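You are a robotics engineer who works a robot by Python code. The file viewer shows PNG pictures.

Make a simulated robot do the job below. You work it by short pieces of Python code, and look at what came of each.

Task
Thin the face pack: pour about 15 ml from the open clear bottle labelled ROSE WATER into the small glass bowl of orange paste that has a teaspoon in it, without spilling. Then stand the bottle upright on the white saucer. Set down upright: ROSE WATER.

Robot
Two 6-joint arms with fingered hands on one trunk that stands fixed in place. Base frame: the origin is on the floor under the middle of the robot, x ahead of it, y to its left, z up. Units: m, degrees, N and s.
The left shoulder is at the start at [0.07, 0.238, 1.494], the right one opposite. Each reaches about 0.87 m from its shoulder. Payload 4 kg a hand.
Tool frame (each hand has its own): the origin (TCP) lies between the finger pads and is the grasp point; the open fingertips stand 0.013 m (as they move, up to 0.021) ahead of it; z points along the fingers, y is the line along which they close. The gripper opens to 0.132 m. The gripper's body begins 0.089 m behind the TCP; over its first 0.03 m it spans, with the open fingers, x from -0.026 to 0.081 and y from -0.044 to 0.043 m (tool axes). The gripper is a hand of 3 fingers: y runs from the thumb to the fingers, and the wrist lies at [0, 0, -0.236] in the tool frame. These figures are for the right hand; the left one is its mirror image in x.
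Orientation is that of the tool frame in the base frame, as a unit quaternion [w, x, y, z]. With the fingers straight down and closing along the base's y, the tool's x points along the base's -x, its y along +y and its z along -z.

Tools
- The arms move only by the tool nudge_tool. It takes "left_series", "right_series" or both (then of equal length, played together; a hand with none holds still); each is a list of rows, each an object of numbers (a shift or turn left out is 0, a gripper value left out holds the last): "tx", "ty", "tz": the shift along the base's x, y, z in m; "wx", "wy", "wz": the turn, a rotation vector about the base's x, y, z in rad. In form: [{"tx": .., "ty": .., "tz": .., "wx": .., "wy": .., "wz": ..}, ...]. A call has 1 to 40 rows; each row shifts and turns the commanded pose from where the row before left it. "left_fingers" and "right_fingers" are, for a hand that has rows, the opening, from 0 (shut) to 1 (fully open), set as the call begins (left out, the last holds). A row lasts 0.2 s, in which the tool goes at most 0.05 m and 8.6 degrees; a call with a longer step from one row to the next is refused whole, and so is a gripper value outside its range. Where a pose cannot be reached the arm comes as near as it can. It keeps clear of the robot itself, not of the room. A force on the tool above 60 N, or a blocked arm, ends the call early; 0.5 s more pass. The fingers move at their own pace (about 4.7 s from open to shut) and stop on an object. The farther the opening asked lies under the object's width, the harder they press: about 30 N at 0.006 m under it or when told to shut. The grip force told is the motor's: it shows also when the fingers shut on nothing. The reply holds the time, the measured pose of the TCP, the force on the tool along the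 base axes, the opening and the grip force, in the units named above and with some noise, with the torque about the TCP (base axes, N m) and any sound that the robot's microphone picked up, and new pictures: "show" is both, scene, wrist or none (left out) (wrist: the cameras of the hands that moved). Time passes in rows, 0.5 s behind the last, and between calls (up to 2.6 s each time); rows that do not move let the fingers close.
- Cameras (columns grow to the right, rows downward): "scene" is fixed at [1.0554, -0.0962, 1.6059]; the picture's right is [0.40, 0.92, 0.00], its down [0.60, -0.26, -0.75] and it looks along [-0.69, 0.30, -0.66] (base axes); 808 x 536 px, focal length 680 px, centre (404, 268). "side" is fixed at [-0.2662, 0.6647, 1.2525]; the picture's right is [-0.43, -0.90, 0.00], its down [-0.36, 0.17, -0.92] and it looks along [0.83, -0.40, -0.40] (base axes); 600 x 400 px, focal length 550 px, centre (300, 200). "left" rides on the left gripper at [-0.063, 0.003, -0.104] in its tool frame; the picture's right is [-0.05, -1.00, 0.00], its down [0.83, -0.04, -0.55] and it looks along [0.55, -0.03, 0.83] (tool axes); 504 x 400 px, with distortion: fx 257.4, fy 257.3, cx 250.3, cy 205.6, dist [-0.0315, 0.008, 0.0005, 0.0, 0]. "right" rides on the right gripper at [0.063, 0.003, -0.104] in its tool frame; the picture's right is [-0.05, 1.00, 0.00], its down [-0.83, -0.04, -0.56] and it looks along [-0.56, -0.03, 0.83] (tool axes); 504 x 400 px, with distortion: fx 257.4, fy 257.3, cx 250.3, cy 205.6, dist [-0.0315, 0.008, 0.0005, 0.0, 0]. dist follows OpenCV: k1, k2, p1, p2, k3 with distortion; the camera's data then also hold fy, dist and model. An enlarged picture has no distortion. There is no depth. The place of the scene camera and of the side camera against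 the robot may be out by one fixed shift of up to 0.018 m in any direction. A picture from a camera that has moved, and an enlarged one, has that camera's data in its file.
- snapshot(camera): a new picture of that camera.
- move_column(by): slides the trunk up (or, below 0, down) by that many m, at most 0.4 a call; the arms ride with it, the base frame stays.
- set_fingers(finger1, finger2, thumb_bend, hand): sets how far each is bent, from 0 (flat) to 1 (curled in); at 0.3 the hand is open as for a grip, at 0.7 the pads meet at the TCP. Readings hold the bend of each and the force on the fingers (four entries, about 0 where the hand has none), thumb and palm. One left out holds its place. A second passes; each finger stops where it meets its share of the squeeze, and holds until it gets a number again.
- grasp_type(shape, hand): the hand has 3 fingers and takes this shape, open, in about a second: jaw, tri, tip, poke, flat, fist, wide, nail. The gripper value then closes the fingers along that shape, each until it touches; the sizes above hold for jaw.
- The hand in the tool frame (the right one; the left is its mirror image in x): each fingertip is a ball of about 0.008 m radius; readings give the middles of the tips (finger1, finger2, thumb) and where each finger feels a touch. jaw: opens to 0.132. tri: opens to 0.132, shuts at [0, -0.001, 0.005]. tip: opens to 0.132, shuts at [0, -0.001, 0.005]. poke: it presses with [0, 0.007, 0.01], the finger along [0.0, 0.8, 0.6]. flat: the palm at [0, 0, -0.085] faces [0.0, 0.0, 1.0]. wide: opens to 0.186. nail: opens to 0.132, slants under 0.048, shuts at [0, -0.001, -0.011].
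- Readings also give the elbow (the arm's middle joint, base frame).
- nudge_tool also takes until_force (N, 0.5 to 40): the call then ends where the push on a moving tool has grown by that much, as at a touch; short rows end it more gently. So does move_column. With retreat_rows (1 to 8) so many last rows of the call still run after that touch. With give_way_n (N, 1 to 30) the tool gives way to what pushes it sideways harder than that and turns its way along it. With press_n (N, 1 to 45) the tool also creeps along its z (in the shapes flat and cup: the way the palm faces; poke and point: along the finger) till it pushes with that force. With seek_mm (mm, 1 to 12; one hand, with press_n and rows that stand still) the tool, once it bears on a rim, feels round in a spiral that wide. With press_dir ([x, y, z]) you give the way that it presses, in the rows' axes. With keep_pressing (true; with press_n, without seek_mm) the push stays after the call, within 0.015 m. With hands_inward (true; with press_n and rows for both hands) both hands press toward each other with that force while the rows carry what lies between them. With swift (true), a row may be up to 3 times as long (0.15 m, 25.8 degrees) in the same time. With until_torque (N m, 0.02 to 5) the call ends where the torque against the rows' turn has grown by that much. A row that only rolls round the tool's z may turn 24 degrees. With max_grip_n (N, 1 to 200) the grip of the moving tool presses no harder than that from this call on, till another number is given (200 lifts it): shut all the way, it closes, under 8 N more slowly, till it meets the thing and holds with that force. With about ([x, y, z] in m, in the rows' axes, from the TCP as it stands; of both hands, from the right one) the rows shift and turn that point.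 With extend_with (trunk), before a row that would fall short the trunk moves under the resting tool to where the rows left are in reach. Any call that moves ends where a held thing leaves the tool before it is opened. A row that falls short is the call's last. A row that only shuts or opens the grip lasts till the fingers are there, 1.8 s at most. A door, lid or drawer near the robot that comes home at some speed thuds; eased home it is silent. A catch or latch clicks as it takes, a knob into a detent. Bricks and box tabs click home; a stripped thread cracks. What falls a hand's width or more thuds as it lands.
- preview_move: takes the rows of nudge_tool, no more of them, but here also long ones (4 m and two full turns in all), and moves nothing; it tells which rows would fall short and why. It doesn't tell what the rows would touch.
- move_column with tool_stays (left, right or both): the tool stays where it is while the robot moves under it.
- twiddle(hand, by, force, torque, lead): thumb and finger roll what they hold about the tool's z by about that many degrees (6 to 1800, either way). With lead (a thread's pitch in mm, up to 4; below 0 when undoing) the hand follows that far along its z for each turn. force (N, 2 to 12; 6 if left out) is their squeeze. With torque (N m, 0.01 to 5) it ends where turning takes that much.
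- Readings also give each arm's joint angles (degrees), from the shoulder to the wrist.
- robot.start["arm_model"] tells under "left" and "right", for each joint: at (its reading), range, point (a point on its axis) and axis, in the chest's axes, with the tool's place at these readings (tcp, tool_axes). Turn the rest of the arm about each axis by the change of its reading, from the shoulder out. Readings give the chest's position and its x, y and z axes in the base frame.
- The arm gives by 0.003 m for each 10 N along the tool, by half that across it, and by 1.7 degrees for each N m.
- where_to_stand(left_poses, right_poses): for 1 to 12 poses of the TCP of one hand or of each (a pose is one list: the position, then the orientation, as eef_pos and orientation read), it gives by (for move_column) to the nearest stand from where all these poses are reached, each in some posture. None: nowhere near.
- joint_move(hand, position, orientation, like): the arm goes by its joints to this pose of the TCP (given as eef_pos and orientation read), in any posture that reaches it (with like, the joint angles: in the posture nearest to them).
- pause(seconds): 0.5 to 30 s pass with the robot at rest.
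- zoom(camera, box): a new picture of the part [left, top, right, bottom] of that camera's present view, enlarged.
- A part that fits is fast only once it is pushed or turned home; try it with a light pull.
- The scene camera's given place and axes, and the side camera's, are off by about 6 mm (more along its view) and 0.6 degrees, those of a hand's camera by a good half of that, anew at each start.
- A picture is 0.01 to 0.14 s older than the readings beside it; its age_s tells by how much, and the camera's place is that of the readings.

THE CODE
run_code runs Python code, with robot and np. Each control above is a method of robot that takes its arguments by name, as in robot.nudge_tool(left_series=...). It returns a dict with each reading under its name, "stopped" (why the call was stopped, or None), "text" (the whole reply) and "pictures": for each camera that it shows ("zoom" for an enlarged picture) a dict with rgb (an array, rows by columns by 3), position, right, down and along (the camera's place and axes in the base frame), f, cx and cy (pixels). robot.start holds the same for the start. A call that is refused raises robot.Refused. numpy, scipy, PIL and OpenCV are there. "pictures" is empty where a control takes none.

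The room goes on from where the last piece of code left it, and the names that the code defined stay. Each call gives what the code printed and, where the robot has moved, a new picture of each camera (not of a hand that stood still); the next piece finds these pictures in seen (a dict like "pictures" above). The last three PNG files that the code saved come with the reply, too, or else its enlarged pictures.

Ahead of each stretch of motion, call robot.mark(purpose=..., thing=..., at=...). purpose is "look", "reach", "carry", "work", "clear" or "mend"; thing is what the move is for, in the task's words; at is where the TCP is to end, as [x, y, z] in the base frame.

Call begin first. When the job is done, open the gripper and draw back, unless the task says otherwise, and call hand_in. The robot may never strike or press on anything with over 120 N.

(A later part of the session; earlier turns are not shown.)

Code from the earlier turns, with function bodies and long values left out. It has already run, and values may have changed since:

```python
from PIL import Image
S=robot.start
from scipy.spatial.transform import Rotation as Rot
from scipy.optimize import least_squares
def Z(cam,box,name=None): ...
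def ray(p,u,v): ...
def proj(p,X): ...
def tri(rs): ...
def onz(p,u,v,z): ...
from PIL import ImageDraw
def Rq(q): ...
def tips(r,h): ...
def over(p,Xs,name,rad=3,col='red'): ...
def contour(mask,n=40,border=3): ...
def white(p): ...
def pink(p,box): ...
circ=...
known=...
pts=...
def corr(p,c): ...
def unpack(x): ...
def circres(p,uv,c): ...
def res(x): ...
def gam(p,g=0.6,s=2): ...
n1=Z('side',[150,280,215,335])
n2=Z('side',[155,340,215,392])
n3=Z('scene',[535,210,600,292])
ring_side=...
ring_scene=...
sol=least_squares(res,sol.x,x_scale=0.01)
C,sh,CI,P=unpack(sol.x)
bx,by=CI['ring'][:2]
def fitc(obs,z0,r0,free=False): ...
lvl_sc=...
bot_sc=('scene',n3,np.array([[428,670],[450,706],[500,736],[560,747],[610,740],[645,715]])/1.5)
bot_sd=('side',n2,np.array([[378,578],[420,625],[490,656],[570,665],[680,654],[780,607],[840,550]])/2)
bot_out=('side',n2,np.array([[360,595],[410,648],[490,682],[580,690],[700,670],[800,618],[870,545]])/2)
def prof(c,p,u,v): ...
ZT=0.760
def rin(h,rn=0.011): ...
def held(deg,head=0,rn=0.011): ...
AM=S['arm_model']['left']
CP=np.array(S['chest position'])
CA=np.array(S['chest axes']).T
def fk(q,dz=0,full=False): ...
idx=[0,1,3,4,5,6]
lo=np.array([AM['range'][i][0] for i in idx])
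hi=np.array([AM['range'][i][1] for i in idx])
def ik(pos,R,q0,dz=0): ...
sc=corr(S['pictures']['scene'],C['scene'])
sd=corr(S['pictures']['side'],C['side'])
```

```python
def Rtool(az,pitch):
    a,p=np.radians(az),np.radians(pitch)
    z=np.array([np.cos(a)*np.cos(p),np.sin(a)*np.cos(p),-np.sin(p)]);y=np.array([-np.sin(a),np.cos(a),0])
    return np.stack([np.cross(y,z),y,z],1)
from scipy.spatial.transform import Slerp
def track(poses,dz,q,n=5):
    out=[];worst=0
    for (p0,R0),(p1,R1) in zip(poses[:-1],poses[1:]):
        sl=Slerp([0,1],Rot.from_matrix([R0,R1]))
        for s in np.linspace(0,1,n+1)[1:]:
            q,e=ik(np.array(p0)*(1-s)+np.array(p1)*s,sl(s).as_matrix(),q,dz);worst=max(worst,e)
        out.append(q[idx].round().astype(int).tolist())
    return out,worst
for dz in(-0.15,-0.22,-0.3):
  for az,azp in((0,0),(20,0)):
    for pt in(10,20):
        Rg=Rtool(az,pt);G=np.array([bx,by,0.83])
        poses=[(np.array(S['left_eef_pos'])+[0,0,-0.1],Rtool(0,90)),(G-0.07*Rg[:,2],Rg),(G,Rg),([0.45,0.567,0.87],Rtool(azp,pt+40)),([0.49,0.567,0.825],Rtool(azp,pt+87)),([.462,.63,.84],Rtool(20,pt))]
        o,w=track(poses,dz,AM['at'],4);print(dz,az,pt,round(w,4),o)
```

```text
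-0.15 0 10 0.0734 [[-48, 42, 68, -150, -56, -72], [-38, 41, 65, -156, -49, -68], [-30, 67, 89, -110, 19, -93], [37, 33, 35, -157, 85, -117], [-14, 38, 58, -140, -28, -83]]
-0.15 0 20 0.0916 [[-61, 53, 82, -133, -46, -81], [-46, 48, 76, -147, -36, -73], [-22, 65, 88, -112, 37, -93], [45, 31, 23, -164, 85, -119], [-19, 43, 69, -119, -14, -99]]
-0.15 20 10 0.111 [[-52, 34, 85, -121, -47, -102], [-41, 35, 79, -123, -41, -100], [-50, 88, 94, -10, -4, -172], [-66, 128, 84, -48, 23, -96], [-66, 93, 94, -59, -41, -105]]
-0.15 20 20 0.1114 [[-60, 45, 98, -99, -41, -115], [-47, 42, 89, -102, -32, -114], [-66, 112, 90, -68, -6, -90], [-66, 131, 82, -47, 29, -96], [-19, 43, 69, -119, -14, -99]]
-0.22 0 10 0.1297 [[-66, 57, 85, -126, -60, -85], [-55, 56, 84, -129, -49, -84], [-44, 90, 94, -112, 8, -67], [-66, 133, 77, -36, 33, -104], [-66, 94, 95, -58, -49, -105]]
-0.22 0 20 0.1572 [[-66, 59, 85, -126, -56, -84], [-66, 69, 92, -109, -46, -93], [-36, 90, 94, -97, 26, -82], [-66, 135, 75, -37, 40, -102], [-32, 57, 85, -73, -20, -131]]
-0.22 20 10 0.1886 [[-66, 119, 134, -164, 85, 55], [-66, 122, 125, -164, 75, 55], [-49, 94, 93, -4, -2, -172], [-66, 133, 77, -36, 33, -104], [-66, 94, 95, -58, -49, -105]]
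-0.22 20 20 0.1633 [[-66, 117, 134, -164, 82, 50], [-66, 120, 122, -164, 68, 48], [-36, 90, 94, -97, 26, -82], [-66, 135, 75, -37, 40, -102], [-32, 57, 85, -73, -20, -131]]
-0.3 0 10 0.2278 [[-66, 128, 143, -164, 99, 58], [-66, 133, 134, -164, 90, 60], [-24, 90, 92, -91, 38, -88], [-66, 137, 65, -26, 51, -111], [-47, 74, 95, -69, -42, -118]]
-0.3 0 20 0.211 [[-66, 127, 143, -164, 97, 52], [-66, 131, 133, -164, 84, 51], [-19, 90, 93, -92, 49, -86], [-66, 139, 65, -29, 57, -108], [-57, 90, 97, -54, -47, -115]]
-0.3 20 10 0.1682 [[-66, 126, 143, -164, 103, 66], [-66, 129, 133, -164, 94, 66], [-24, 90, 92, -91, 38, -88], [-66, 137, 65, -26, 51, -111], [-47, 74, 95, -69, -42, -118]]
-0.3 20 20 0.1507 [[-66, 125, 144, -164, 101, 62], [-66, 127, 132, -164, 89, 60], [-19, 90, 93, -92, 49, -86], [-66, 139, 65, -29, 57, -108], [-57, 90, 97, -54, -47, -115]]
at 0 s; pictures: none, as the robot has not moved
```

```python
AX=[np.array(a)/(np.linalg.norm(a) or 1) for a in AM['axis']];PT=[np.array(p) for p in AM['point']];AT=np.array(AM['at']);TA=np.array(AM['tool_axes']).T
u_,_,v_=np.linalg.svd(TA);TA=u_@v_;u_,_,v_=np.linalg.svd(CA);CA=u_@v_
def rod(a,th):
    K=np.array([[0,-a[2],a[1]],[a[2],0,-a[0]],[-a[1],a[0],0]]);return np.eye(3)+np.sin(th)*K+(1-np.cos(th))*K@K
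def fkJ(q,dz=0):
    R=CA.copy();t=CP+[0,0,dz];ps=[];ax=[];Rs=[]
    for k,i in enumerate(idx):
        ps.append(R@PT[i]+t);ax.append(R@AX[i]);Rs.append(R)
        Ri=rod(AX[i],np.radians(q[k]-AT[i]));t=R@(PT[i]-Ri@PT[i])+t;R=R@Ri
    return R@np.array(AM['tcp'])+t,R@TA,np.array(ps),np.array(ax),Rs
def ik3(w,dz,q=(-10,45,80)):
    q=np.r_[np.array(q[:3],float),0,0,0]
    for _ in range(30):
        _,_,ps,ax,Rs=fkJ(q,dz);e=w-ps[4]
        if np.linalg.norm(e)<2e-4: return q[:3],Rs[3]
        J=np.cross(ax[:3],ps[4]-ps[:3]).T
        d=np.degrees(J.T@np.linalg.solve(J@J.T+1e-5*np.eye(3),e));q[:3]+=d*min(1,25/np.abs(d).max())
    return None,None
# wrist in its zero frame
W0=rod(AX[4],-np.radians(AT[4]));a5=AX[4];a6=W0@AX[5];W1=W0@rod(AX[5],-np.radians(AT[5]));a7=W1@AX[6];T0=W1@rod(AX[6],-np.radians(AT[6]))@TA
print(a5@a7,a5@a6)
Bw=np.stack([np.cross(a6,a5),a6,a5],1)
wrap=lambda a:(a+180)%360-180
def ikall(pos,R,dz,q=(-10,45,80)):
    q3,R3=ik3(np.array(pos)-0.2363*R[:,2],dz,q)
    if q3 is None: return []
    M=Bw.T@(R3.T@R@T0.T)@Bw
    a,b,c=Rot.from_matrix(M).as_euler('ZYZ',degrees=True)
    return [np.r_[q3,a,b,c],np.r_[q3,wrap(a+180),-b,wrap(c+180)]]
def marg(q): return min((q-lo).min(),(hi-q).min())
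print(ikall(*fkJ([-20,50,80,-100,50,-70])[:2],0))
HG=0.070;DG=0.008;HT=0.1365
def Rbot(azp,tilt,psi):  # bottle frame: z axis; x = the approach direction when psi=0 and upright
    return (Rot.from_euler('z',azp,degrees=True)*Rot.from_euler('y',tilt,degrees=True)*Rot.from_euler('z',psi,degrees=True)).as_matrix()
fm=lambda s:' | '.join(str(q.round().astype(int).tolist())+('' if marg(q)>4 else 'x') for q in s)
pt=10
for dz in(-0.15,-0.25):
    print('dz',dz)
    for az in(-20,0,20,45,70):
        R=Rtool(az,pt);print(' grasp',az,fm(ikall([bx,by,.83],R,dz)),'   place',fm(ikall([.462,.63,.835],R,dz)))
    for azp in(-60,-30,0):
        for psi in(-30,0,30,60):
            Rb=Rbot(azp,85,psi);R=Rb@Rtool(0,pt);pos=np.array([.56,.567,.83])-(HT-HG)*Rb[:,2]
            print(' pour',azp,psi,fm(ikall(pos,R,dz)))
```

```text
0.9999999989057313 4.2452305161388197e-05
[array([ -19.9977,   49.9903,   79.9933, -100.0049,   49.9998,  -70.0051]), array([-19.9977,  49.9903,  79.9933,  79.9951, -49.9998, 109.9949])]
dz -0.15
 grasp -20 [-23, 43, 41, -7, 72, 131] | [-23, 43, 41, 173, -72, -49]x    place 
 grasp 0 [-38, 41, 65, 24, 49, 112] | [-38, 41, 65, -156, -49, -68]    place [0, 40, 29, -8, 53, 134] | [0, 40, 29, 172, -53, -46]x
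 grasp 20 [-41, 35, 79, 57, 41, 80] | [-41, 35, 79, -123, -41, -100]    place [-13, 37, 56, 38, 29, 98] | [-13, 37, 56, -142, -29, -82]
 grasp 45 [-35, 24, 87, 91, 48, 44] | [-35, 24, 87, -89, -48, -136]    place [-10, 28, 65, 94, 36, 41] | [-10, 28, 65, -86, -36, -139]
 grasp 70 [-23, 15, 84, 104, 66, 27] | [-23, 15, 84, -76, -66, -153]    place [4, 19, 56, 106, 57, 26] | [4, 19, 56, -74, -57, -154]
 pour -60 -30 
 pour -60 0 
 pour -60 30 [12, 39, 63, -157, 53, -157] | [12, 39, 63, 23, -53, 23]
 pour -60 60 [-2, 33, 67, 155, 25, -107] | [-2, 33, 67, -25, -25, 73]
 pour -30 -30 
 pour -30 0 [48, 34, 16, -162, 73, -153]x | [48, 34, 16, 18, -73, 27]
 pour -30 30 [14, 32, 67, -176, 70, -122]x | [14, 32, 67, 4, -70, 58]
 pour -30 60 [7, 21, 67, 139, 57, -92] | [7, 21, 67, -41, -57, 88]
 pour 0 -30 
 pour 0 0 [35, 34, 37, -155, 84, -116] | [35, 34, 37, 25, -84, 64]
 pour 0 30 [24, 24, 57, 172, 84, -96]x | [24, 24, 57, -8, -84, 84]
 pour 0 60 [29, 13, 39, 130, 78, -73] | [29, 13, 39, -50, -78, 107]
dz -0.25
 grasp -20 [-55, 65, 74, 31, 61, 116] | [-55, 65, 74, -149, -61, -64]    place [-3, 53, 37, -19, 66, 150] | [-3, 53, 37, 161, -66, -30]x
 grasp 0 [-65, 66, 91, 66, 55, 89]x | [-65, 66, 91, -114, -55, -91]x    place [-28, 57, 68, 26, 35, 124] | [-28, 57, 68, -154, -35, -56]
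 grasp 20 [-62, 58, 103, 92, 53, 62] | [-62, 58, 103, -88, -53, -118]    place [-32, 54, 84, 88, 28, 65] | [-32, 54, 84, -92, -28, -115]
 grasp 45 [-48, 39, 110, 112, 59, 31] | [-48, 39, 110, -68, -59, -149]    place [-21, 41, 91, 124, 45, 19] | [-21, 41, 91, -56, -45, -161]
 grasp 70 [-31, 23, 108, 117, 75, 12] | [-31, 23, 108, -63, -75, -168]    place [-5, 27, 84, 124, 66, 7] | [-5, 27, 84, -56, -66, -173]x
 pour -60 -30 
 pour -60 0 [46, 38, 37, -159, 89, -180]x | [46, 38, 37, 21, -89, 0]
 pour -60 30 [8, 49, 80, -149, 66, -150] | [8, 49, 80, 31, -66, 30]
 pour -60 60 [-10, 47, 89, 172, 40, -111]x | [-10, 47, 89, -8, -40, 69]
 pour -30 -30 
 pour -30 0 [36, 40, 51, -152, 97, -145] | [36, 40, 51, 28, -97, 35]
 pour -30 30 [12, 40, 84, -168, 85, -121]x | [12, 40, 84, 12, -85, 59]
 pour -30 60 [3, 28, 88, 151, 72, -103] | [3, 28, 88, -29, -72, 77]
 pour 0 -30 
 pour 0 0 [31, 40, 59, -148, 101, -110] | [31, 40, 59, 32, -101, 70]
 pour 0 30 [23, 30, 75, 177, 101, -99]x | [23, 30, 75, -3, -101, 81]
 pour 0 60 [22, 16, 68, 135, 93, -89] | [22, 16, 68, -45, -93, 91]
at 0 s; pictures: none, as the robot has not moved
```

```python
DZ=-0.18;AZ=20;PTc=10
Rg=Rtool(AZ,PTc);G=np.array([bx,by,ZT+HG])-DG*Rg[:,2]
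PRE=G-0.04*Rg[:,2]
def near(pos,R,dz,q):
    s=ikall(pos,R,dz);return min(s,key=lambda a:np.abs(a-q).sum())
qpre=near(PRE,Rg,DZ,np.array([-45,40,85,-110,-45,-105]));print(PRE,qpre)
def simj(q0,q1,dz,n=10):
    for s in np.linspace(0,1,n+1):
        p,R,ps,_,_=fkJ(q0*(1-s)+q1*s,dz);print(round(s,1),p.round(3),'z',R[:,2].round(2),'y',R[:,1].round(2),'elbow',ps[2].round(2))
simj(AT[idx],qpre,0)
def quat(R): x,y,z,w=Rot.from_matrix(R).as_quat();return [float(w),float(x),float(y),float(z)]
def q7(q): return [float(v) for v in np.insert(q,2,0)]
bw0_sc=Z('scene',[622,330,694,388]);gam(bw0_sc,0.8,1.5).save('a.png')
bw0_sd=Z('side',[103,250,175,298]);gam(bw0_sd,0.8,2).save('b.png')
sa0=Z('scene',[605,282,690,342]);gam(sa0,1.5,1.5).save('c.png')
```

```text
[0.276  0.5376 0.8383] [ -54.3325   39.7564   91.2784 -111.7628  -46.6185 -107.42  ]
0.0 [0.365 0.502 1.085] z [ 0.  0. -1.] y [0. 1. 0.] elbow [0.09 0.56 1.47]
0.1 [0.38  0.486 1.055] z [ 0.14 -0.09 -0.99] y [ 0.01  1.   -0.09] elbow [0.08 0.56 1.45]
0.2 [0.393 0.475 1.032] z [ 0.29 -0.16 -0.94] y [ 0.02  0.99 -0.16] elbow [0.06 0.55 1.42]
0.3 [0.401 0.469 1.015] z [ 0.43 -0.19 -0.88] y [ 0.02  0.98 -0.2 ] elbow [0.04 0.55 1.4 ]
0.4 [0.405 0.468 1.004] z [ 0.57 -0.19 -0.8 ] y [ 0.01  0.97 -0.22] elbow [0.02 0.54 1.38]
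0.5 [0.403 0.473 0.997] z [ 0.69 -0.16 -0.71] y [-0.01  0.97 -0.22] elbow [-0.    0.53  1.37]
0.6 [0.393 0.483 0.994] z [ 0.79 -0.09 -0.61] y [-0.04  0.98 -0.21] elbow [-0.02  0.51  1.35]
0.7 [0.376 0.496 0.995] z [ 0.86 -0.01 -0.5 ] y [-0.09  0.98 -0.17] elbow [-0.05  0.5   1.34]
0.8 [0.351 0.511 0.999] z [ 0.91  0.1  -0.4 ] y [-0.16  0.98 -0.12] elbow [-0.07  0.48  1.34]
0.9 [0.317 0.525 1.007] z [ 0.93  0.22 -0.29] y [-0.25  0.97 -0.07] elbow [-0.09  0.46  1.33]
1.0 [0.276 0.538 1.018] z [ 0.93  0.34 -0.17] y [-0.34  0.94  0.  ] elbow [-0.11  0.44  1.33]
at 0 s; pictures: a.png, b.png, c.png
```

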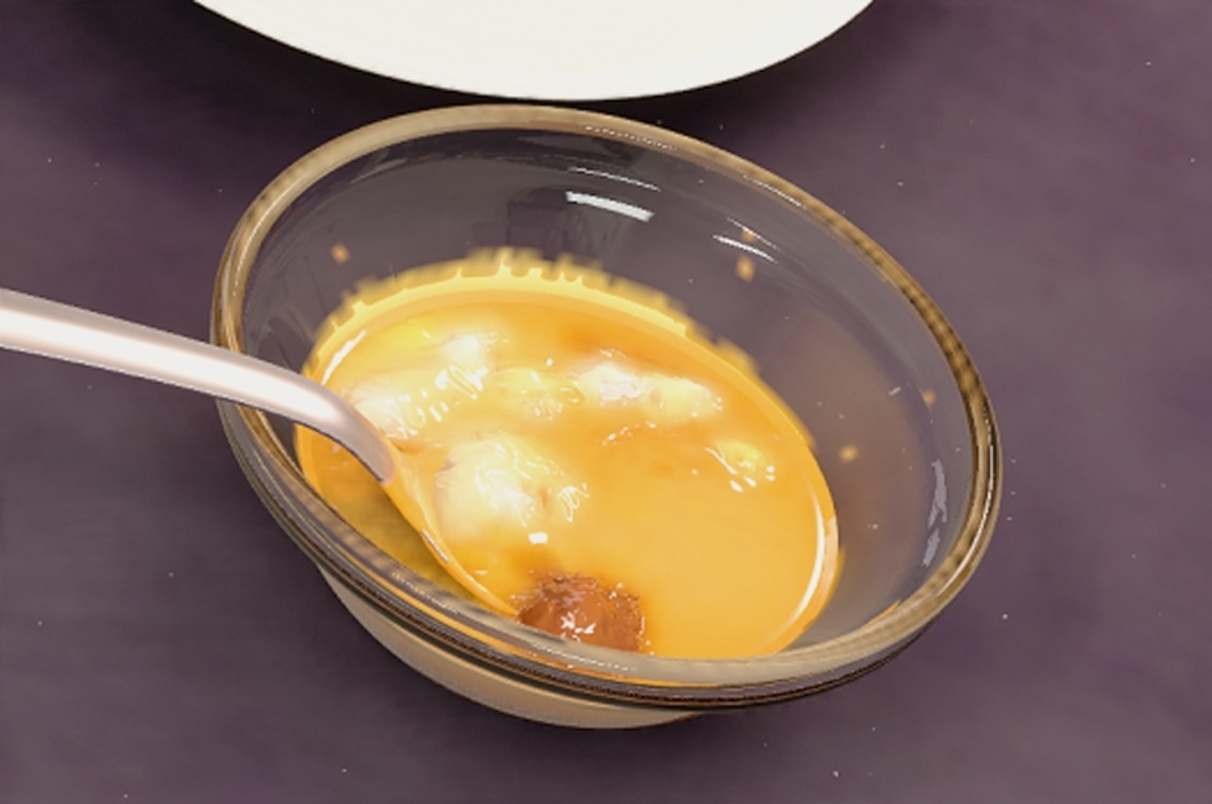

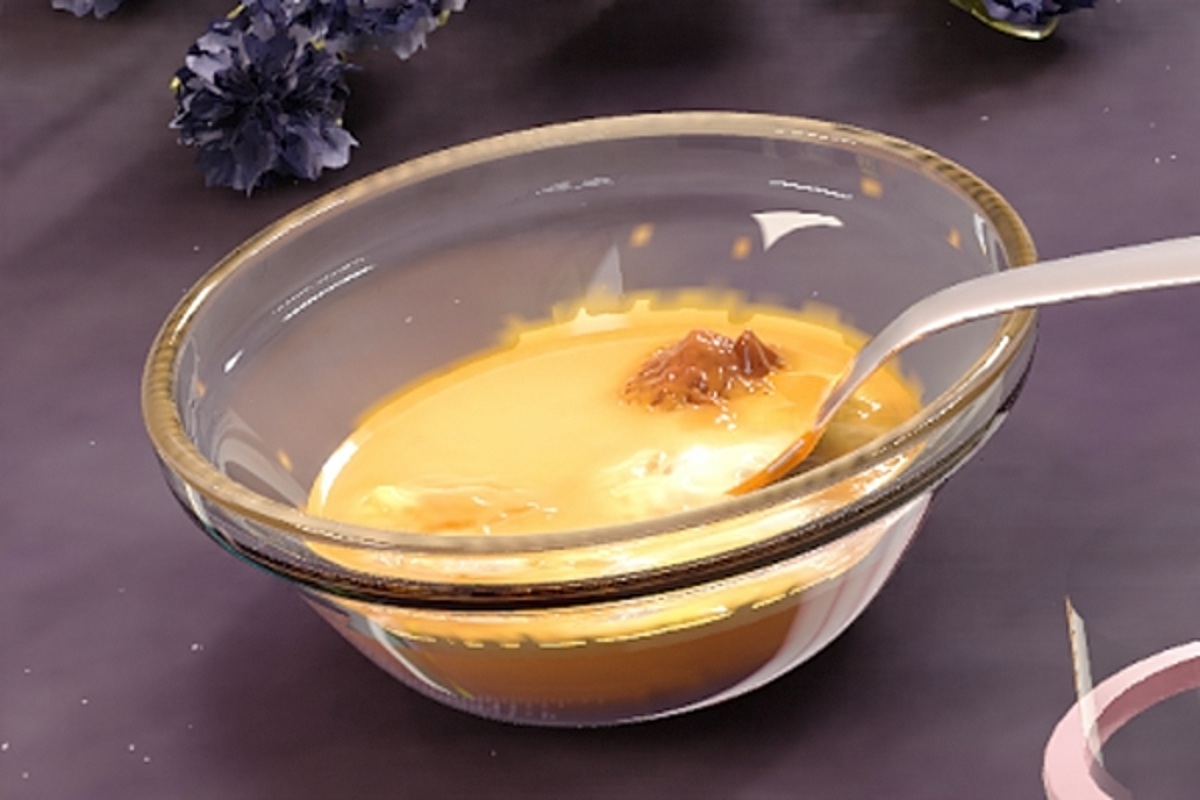

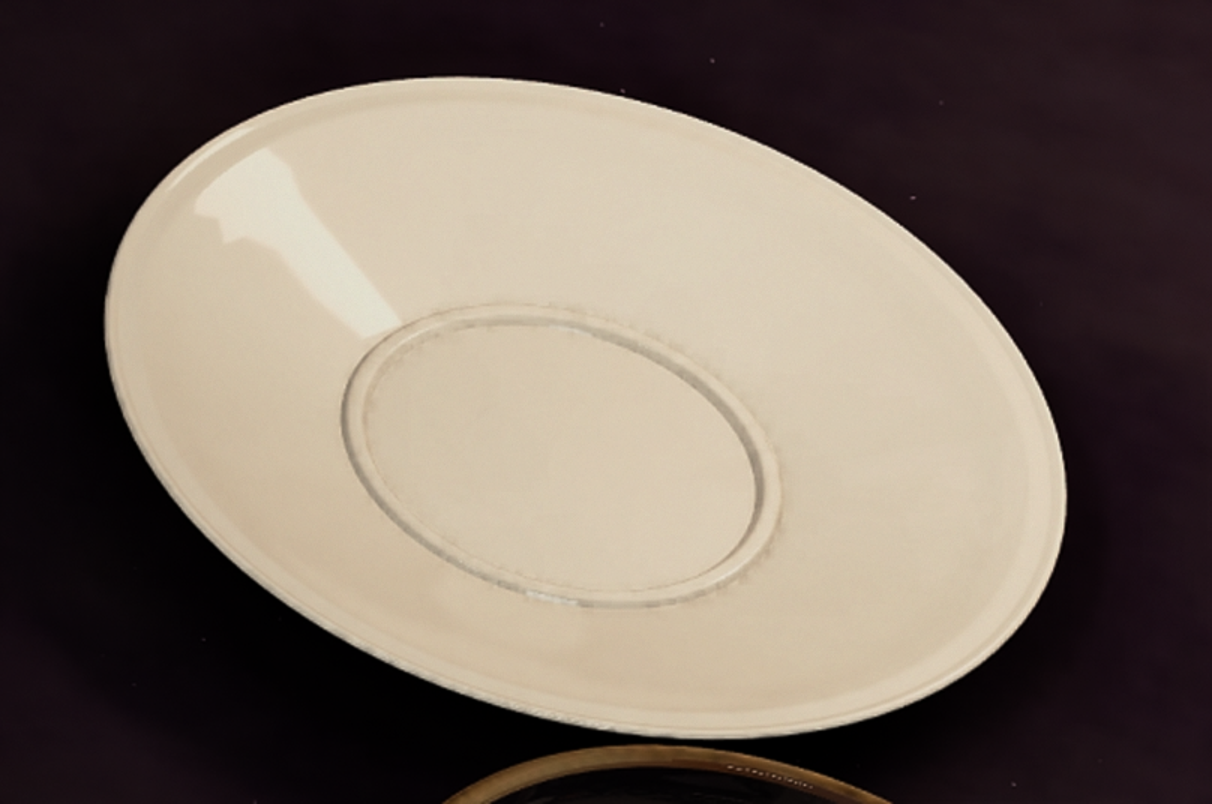

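```python
def fitcirc(obs,c0,free=(2,3)):
    c0=np.array(c0,float);free=list(free)
    def f(v):
        c=c0.copy();c[free]=v
        return np.concatenate([circres(corr(p,C[k]) if k in C else p,np.array(uv,float),c) for k,p,uv in obs])*1000
    s=least_squares(f,c0[free],x_scale=0.01);c=c0.copy();c[free]=s.x;return c,s.fun.std().round(2)
paste=[('scene',bw0_sc,np.array([[322,375],[370,320],[440,295],[520,290],[620,310],[720,365],[790,440],[832,520],[828,595],[790,645],[300,450]])/1.5),('side',bw0_sd,np.array([[310,500],[350,440],[430,385],[530,350],[640,330],[780,330],[900,385]])/2)]
print('paste',fitcirc(paste,[.565,.567,.772,.031],(0,1,2,3)))
well=[('scene',sa0,np.array([[363,420],[390,355],[450,328],[520,324],[620,348],[700,398],[755,490],[730,555],[640,590],[520,575],[420,520]])/1.5)]
print('well',fitcirc(well,[.4618,.6305,.764,.024]))
robot.mark(purpose='reach',thing='clear bottle labelled ROSE WATER',at=[float(v) for v in G])
r=robot.joint_move(hand='left',position=[float(v) for v in PRE-[0,0,DZ]],orientation=quat(Rg),like=q7(qpre))
print(r['text'])
```

```text
paste (array([0.5654, 0.5667, 0.774 , 0.0297]), np.float64(0.36))
well (array([0.4618, 0.6305, 0.7636, 0.0245]), np.float64(0.52))
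time_s: 4.1
left_eef_pos: [0.2766, 0.5372, 1.018]
left_orientation: [0.632, -0.133, 0.756, 0.11]
left_ft_force: [-0.7, 0.7, -0.7]
left_moment: [-0.02, -0.02, 0.01]
left_finger_gap: 0.1318
left_gripper_force: 0.1
left_shape: jaw
left_bend: [0.3, 0.3, 0.3]
left_finger forces: [0.0, 0.1, 0.0, 0.1, 0.0, 0.0]
left_fingertips: [[-0.0119, 0.0741, 0.0047], [0.0114, 0.0739, 0.0052], [-0.0003, -0.0752, 0.0043]]
left_joint angles: [-54.8, 40.2, 0.0, 91.7, -111.3, -46.6, -107.5]
left_elbow: [-0.1132, 0.4439, 1.3286]
right_eef_pos: [0.5445, -0.2373, 1.03]
right_orientation: [-0.001, 0.0, 1.0, 0.0]
right_ft_force: [-0.6, -0.3, 0.1]
right_moment: [-0.02, 0.03, 0.02]
right_finger_gap: 0.1321
right_gripper_force: 0.0
right_shape: jaw
right_bend: [0.3, 0.3, 0.3]
right_finger forces: [0.0, 0.1, 0.1, 0.1, 0.0, 0.1]
right_fingertips: [[0.0122, 0.0744, 0.0051], [-0.0125, 0.0737, 0.0046], [-0.0003, -0.0754, 0.0037]]
right_joint angles: [24.6, 0.0, 0.0, 80.3, -0.1, -105.0, -90.0]
right_elbow: [0.2296, -0.2403, 1.2163]
trunk travel left (down, up): [-0.94, 0.0]
chest position: [0.0022, 0.0026, 1.4939]
chest axes: [[1.0, 0.0, -0.0011], [0.0, 1.0, -0.0008], [0.0011, 0.0008, 1.0]]
at 4 s; pictures: scene, left, side
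```

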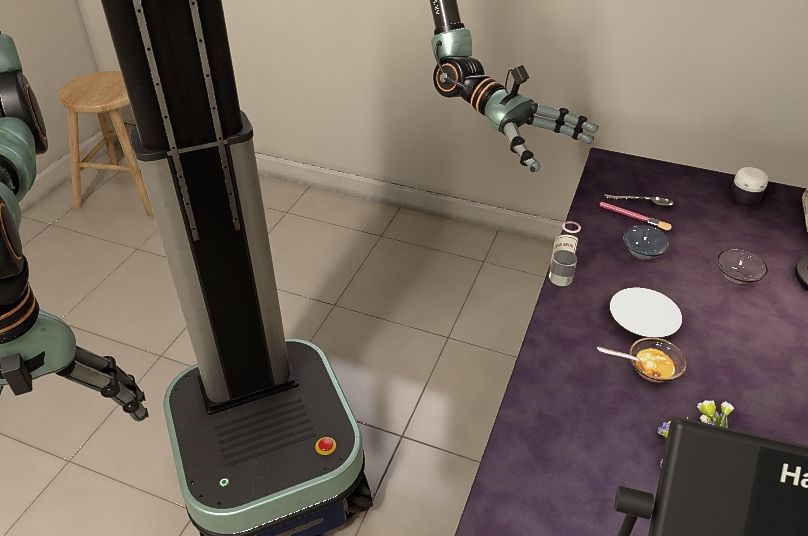

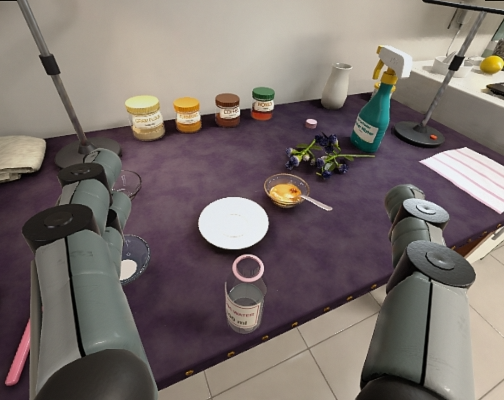

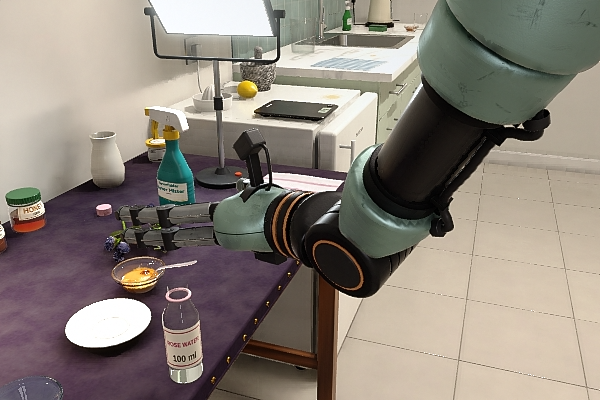

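```python
L0=S['pictures']['left'];A0=np.stack([L0['right'],L0['down'],L0['along']],1)
def corrL(p,c=None):
    c=C['left'] if c is None else c
    A=np.stack([p['right'],p['down'],p['along']],1)@A0.T
    return corr(p,np.r_[A@c[:3],A@c[3:]])
def cpts(c,n=90):
    t=np.linspace(0,2*np.pi,n,endpoint=False);return np.stack([c[0]+c[3]*np.cos(t),c[1]+c[3]*np.sin(t),c[2]+0*t],1)
def over2(p,Xs,name,s=2,g=0.8):
    im=gam(p,g,s);d=ImageDraw.Draw(im)
    for u,v in proj(p,Xs)*s: d.ellipse([u-1,v-1,u+1,v+1],fill='lime')
    im.save(name)
l1=Z('left',[195,250,300,338]);l2=Z('left',[190,165,340,255]);l3=Z('left',[255,165,335,220])
Xs=np.concatenate([cpts(CI[n]) for n in('ring','saucer','bowl')]+[cpts([bx,by,.7614,.0229]),[P['spoontip']]])
over2(corrL(l1),Xs,'a.png');over2(corrL(l2),Xs,'b.png');over2(corrL(l3),Xs,'c.png')
```

```text
at 4 s; pictures: a.png, b.png, c.png
```

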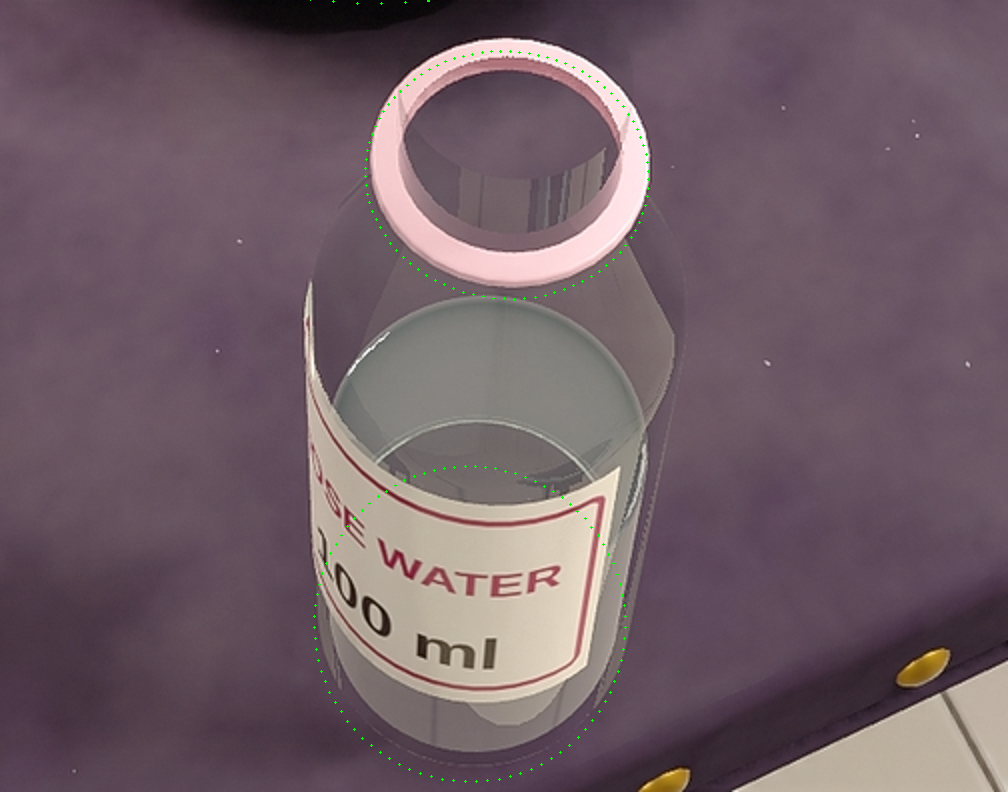

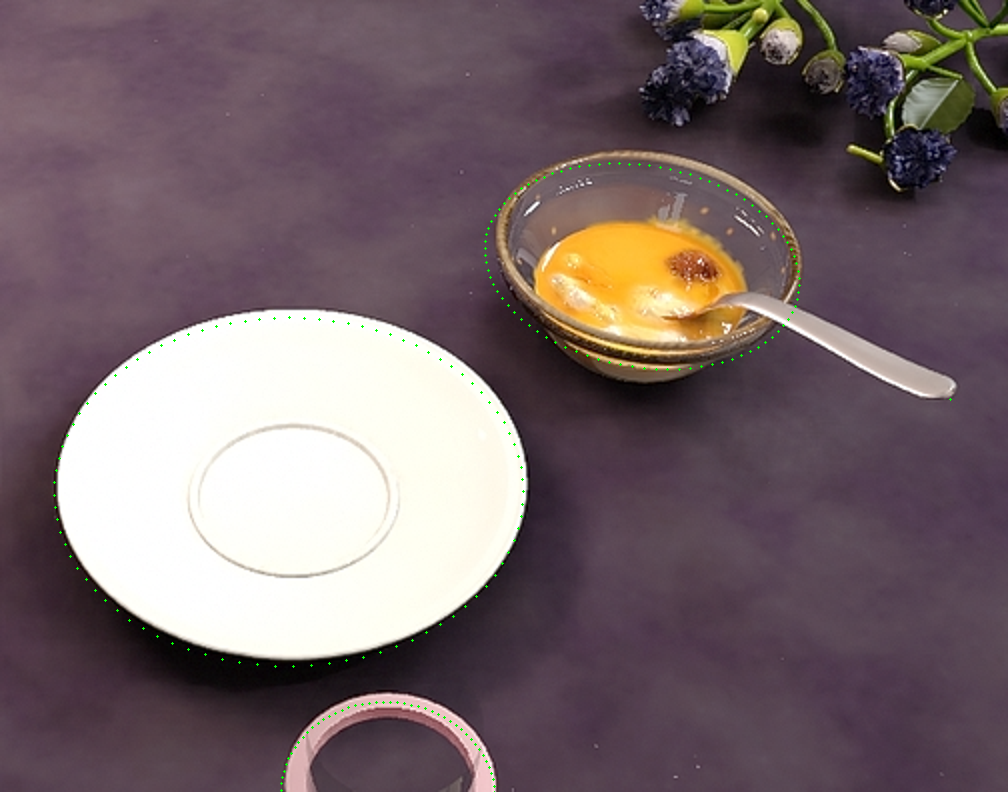

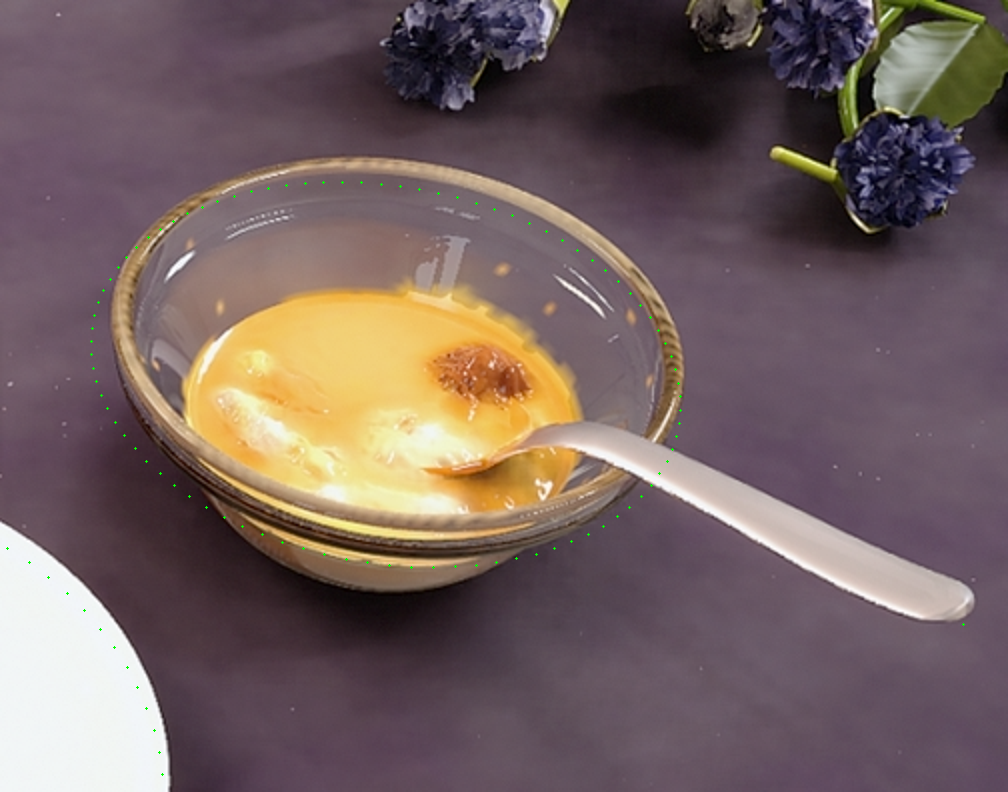

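```python
def st(r):
    print('t',r['time_s'],'stopped',r['stopped']);
    for k in('eef_pos','orientation','ft_force','moment','finger_gap','gripper_force','finger forces','fingertips','joint angles'): print(' ',k,r['left_'+k])
    print('  chest',r['chest position'])
r=robot.move_column(by=DZ);st(r)
l4=Z('left',[130,0,380,330]);over2(corrL(l4),Xs,'a.png')
```

```text
t 7.0 stopped None
  eef_pos [0.2757, 0.537, 0.8398]
  orientation [0.632, -0.133, 0.755, 0.11]
  ft_force [-0.1, 0.9, 0.3]
  moment [-0.01, 0.01, 0.01]
  finger_gap 0.1318
  gripper_force 0.0
  finger forces [0.0, 0.1, 0.1, 0.0, 0.0, 0.0]
  fingertips [[-0.0119, 0.0741, 0.0047], [0.0114, 0.0739, 0.0052], [-0.0003, -0.0752, 0.0043]]
  joint angles [-54.9, 40.2, 0.0, 91.7, -111.4, -46.8, -107.4]
  chest [0.0014, 0.0008, 1.3151]
at 7 s; pictures: scene, right, left, side, a.png
```

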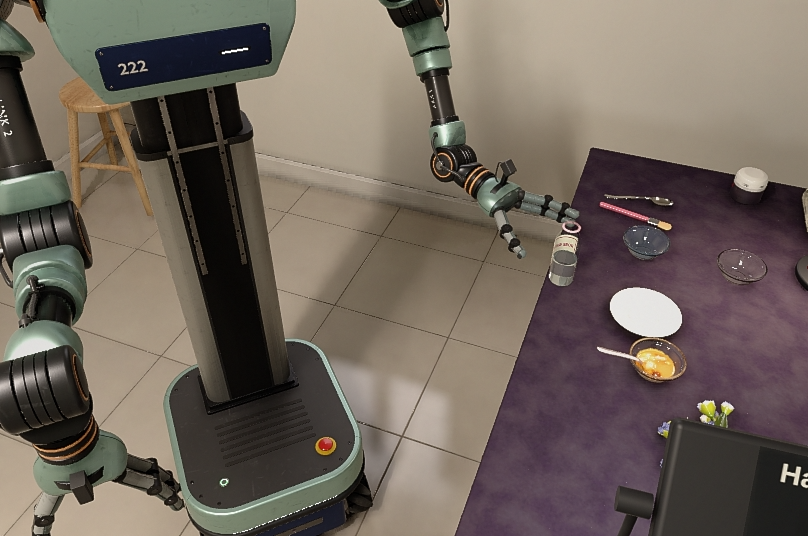

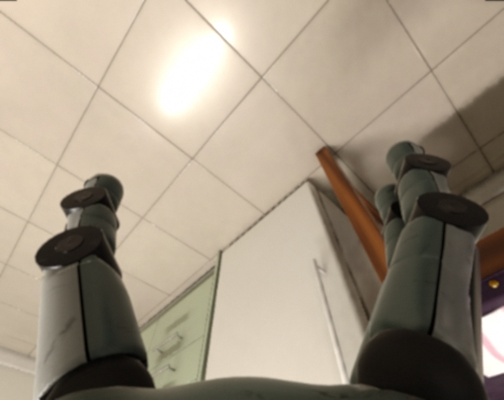

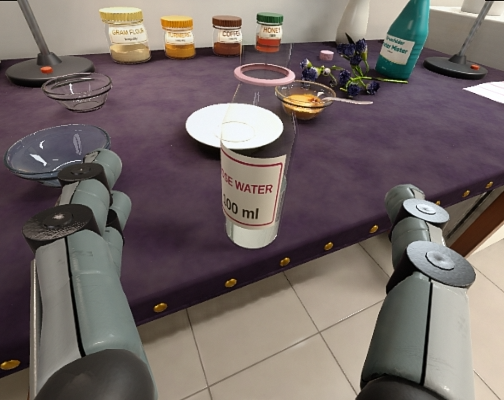

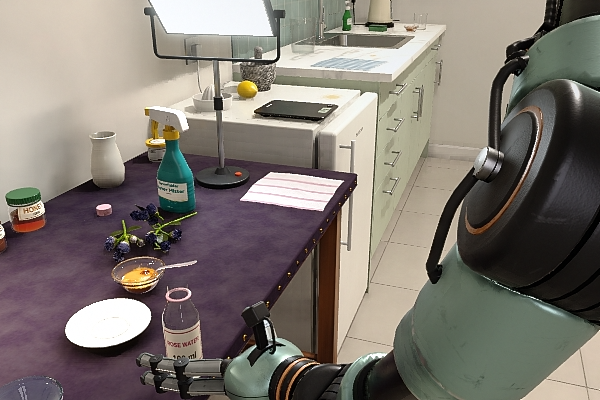

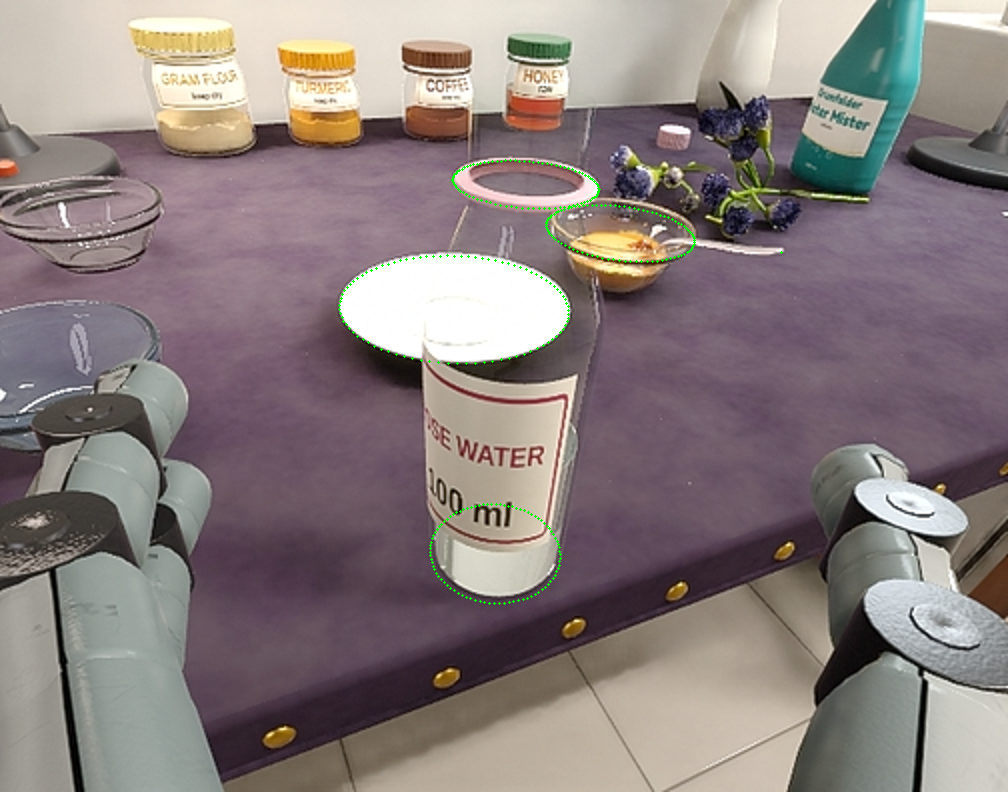

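```python
l5=Z('left',[215,25,315,105]);gam(l5,0.8,2).save('a.png')
def pose(r): return np.array(r['left_eef_pos']),Rq(r['left_orientation'])
def rows_of(ps):
    out=[]
    for (p0,R0),(p1,R1) in zip(ps[:-1],ps[1:]):
        d=np.array(p1)-p0;w=Rot.from_matrix(R1@R0.T).as_rotvec()
        out.append(dict(zip(('tx','ty','tz','wx','wy','wz'),map(float,np.r_[d,w]))))
    return out
def ease(n): s=np.linspace(0,1,n+1);return s*s*(3-2*s)
def line(a,b,n):
    sl=Slerp([0,1],Rot.from_matrix([a[1],b[1]]))
    return [(a[0]*(1-s)+np.array(b[0])*s,sl(min(max(s,0),1)).as_matrix()) for s in ease(n)]
p,R=pose(r)
G=np.array([bx+0.001,by+0.0002,ZT+HG])-DG*Rg[:,2]
r=robot.nudge_tool(left_series=rows_of(line((p,R),(G,R),8)),left_fingers=0.47,show='none');st(r)
l6=Z('left',[130,0,380,330]);over2(corrL(l6),Xs,'b.png')
s6=Z('scene',[500,180,620,300]);gam(s6,0.8,1.5).save('c.png')
```

```text
t 9.1 stopped None
  eef_pos [0.3141, 0.552, 0.8318]
  orientation [0.631, -0.133, 0.757, 0.109]
  ft_force [-0.2, 0.0, 0.1]
  moment [0.01, -0.04, -0.02]
  finger_gap 0.0612
  gripper_force 0.1
  finger forces [0.1, 0.0, 0.0, 0.0, 0.0, 0.1]
  fingertips [[-0.0117, 0.0384, 0.005], [0.0116, 0.0378, 0.005], [-0.0001, -0.04, 0.004]]
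  joint angles [-47.9, 40.2, 0.0, 87.6, -111.9, -42.0, -106.8]
  chest [0.0016, 0.0009, 1.315]
at 9 s; pictures: scene, left, side, a.png, b.png, c.png
```

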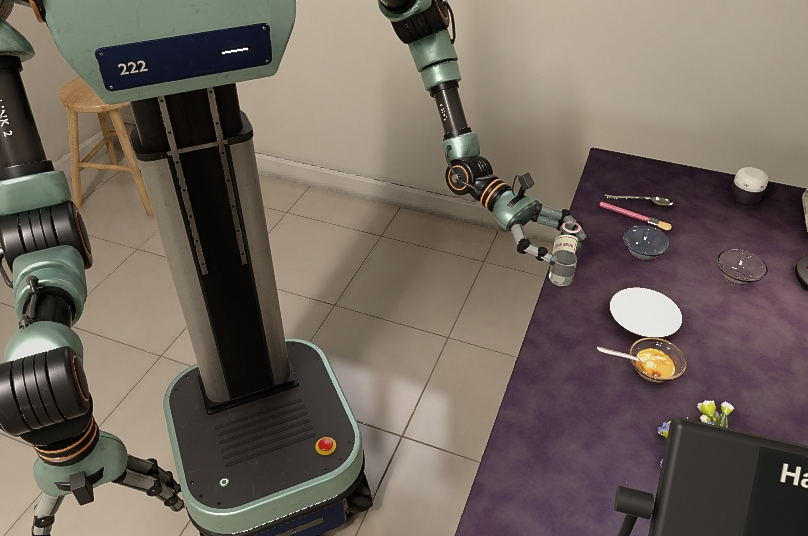

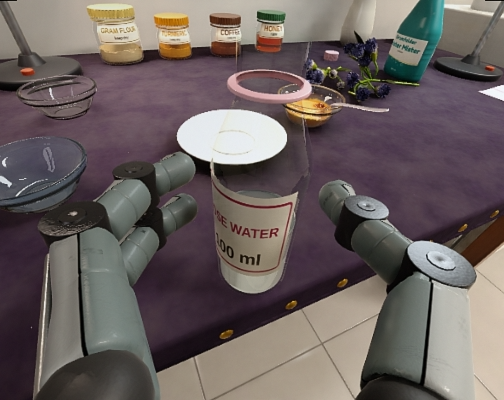

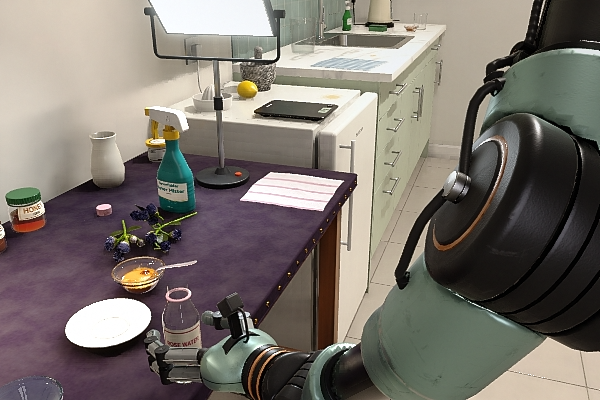

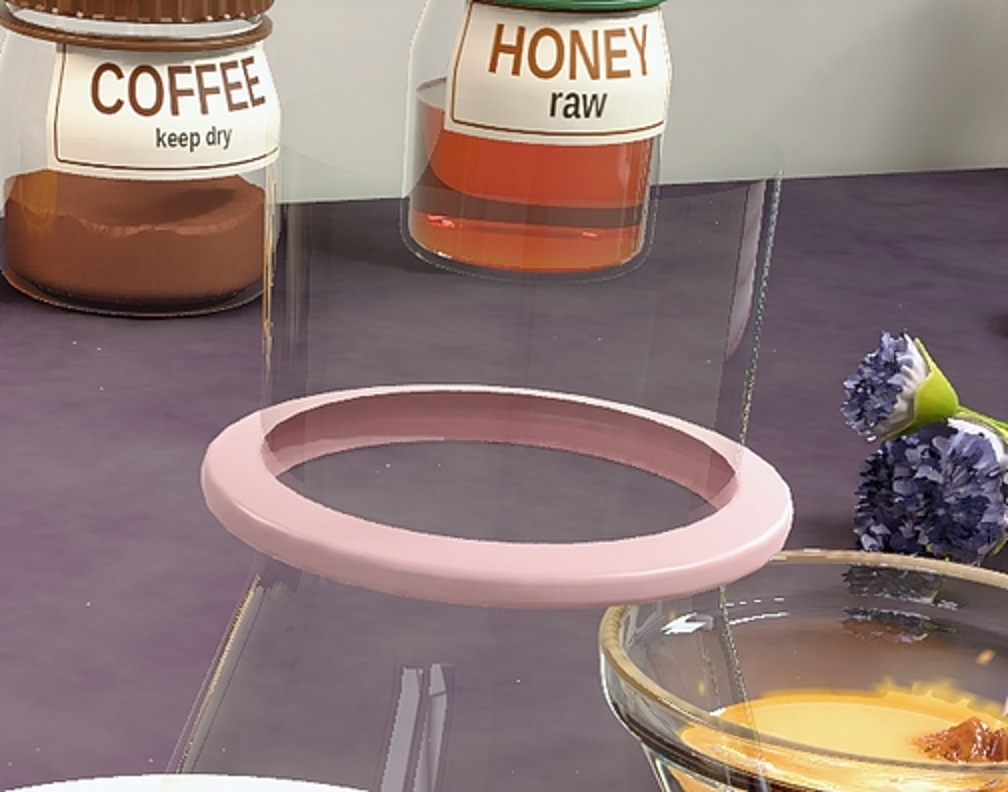

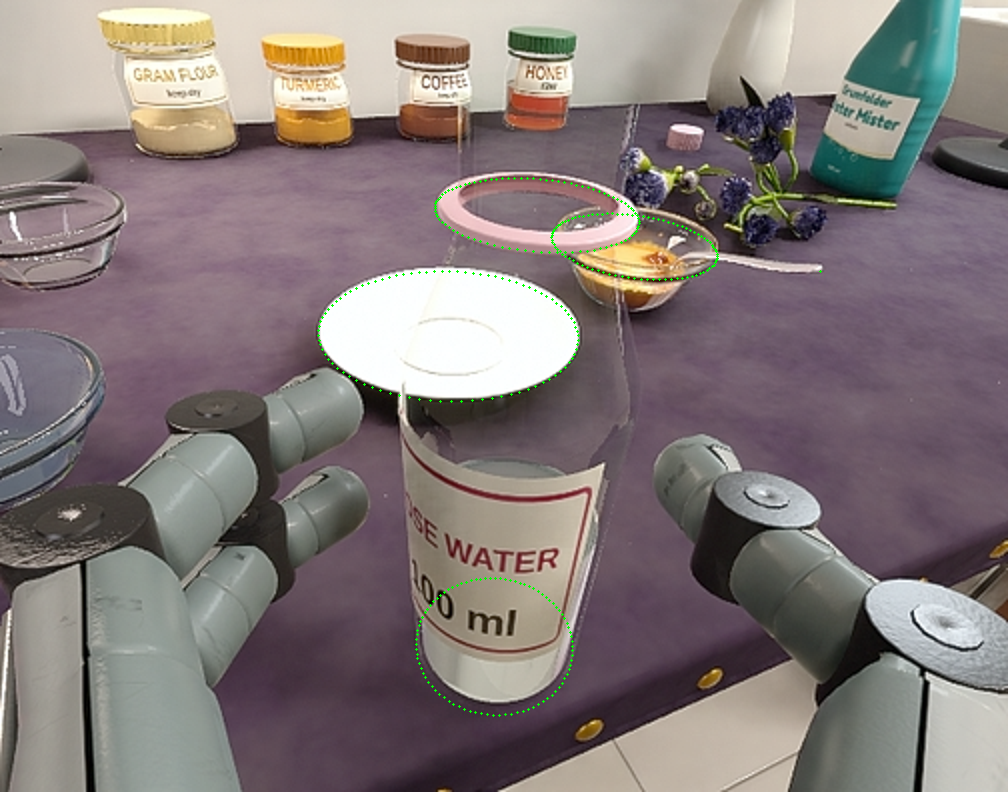

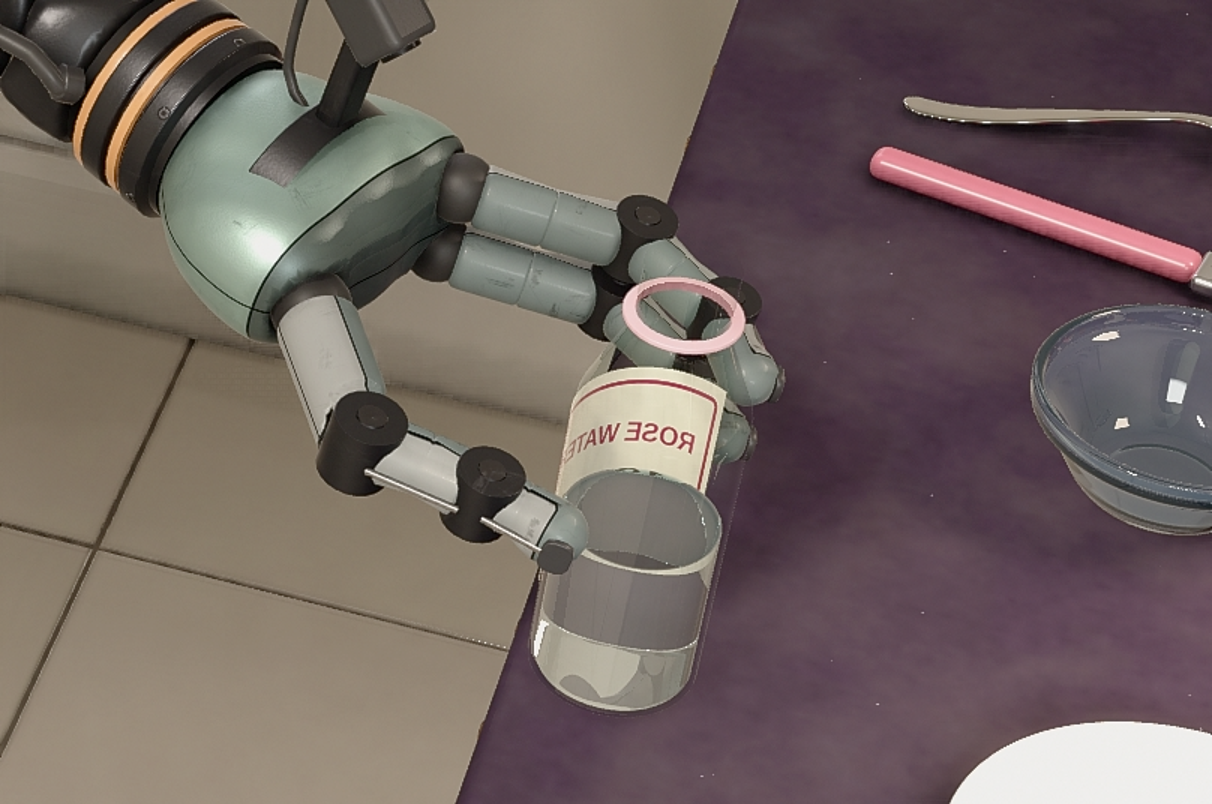

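```python
l7=Z('left',[215,35,325,115]);gam(l7,0.8,2).save('a.png')
l8=Z('left',[140,135,370,245]);Tn=tips(r,'left')
def ballpts(p,X,rad=0.008):
    d=X-p['position'];d/=np.linalg.norm(d);a=np.cross(d,[0,0,1]);a/=np.linalg.norm(a);b=np.cross(d,a)
    t=np.linspace(0,6.283,40)[:,None];return X+rad*(a*np.cos(t)+b*np.sin(t))
over2(corrL(l8),np.concatenate([ballpts(l8,X) for X in Tn]),'b.png')
s7=Z('scene',[535,210,600,292]);over2(corr(s7,C['scene']),np.concatenate([ballpts(s7,X) for X in Tn]),'c.png',1.5)
r_pre=r
```

```text
at 9 s; pictures: a.png, b.png, c.png
```

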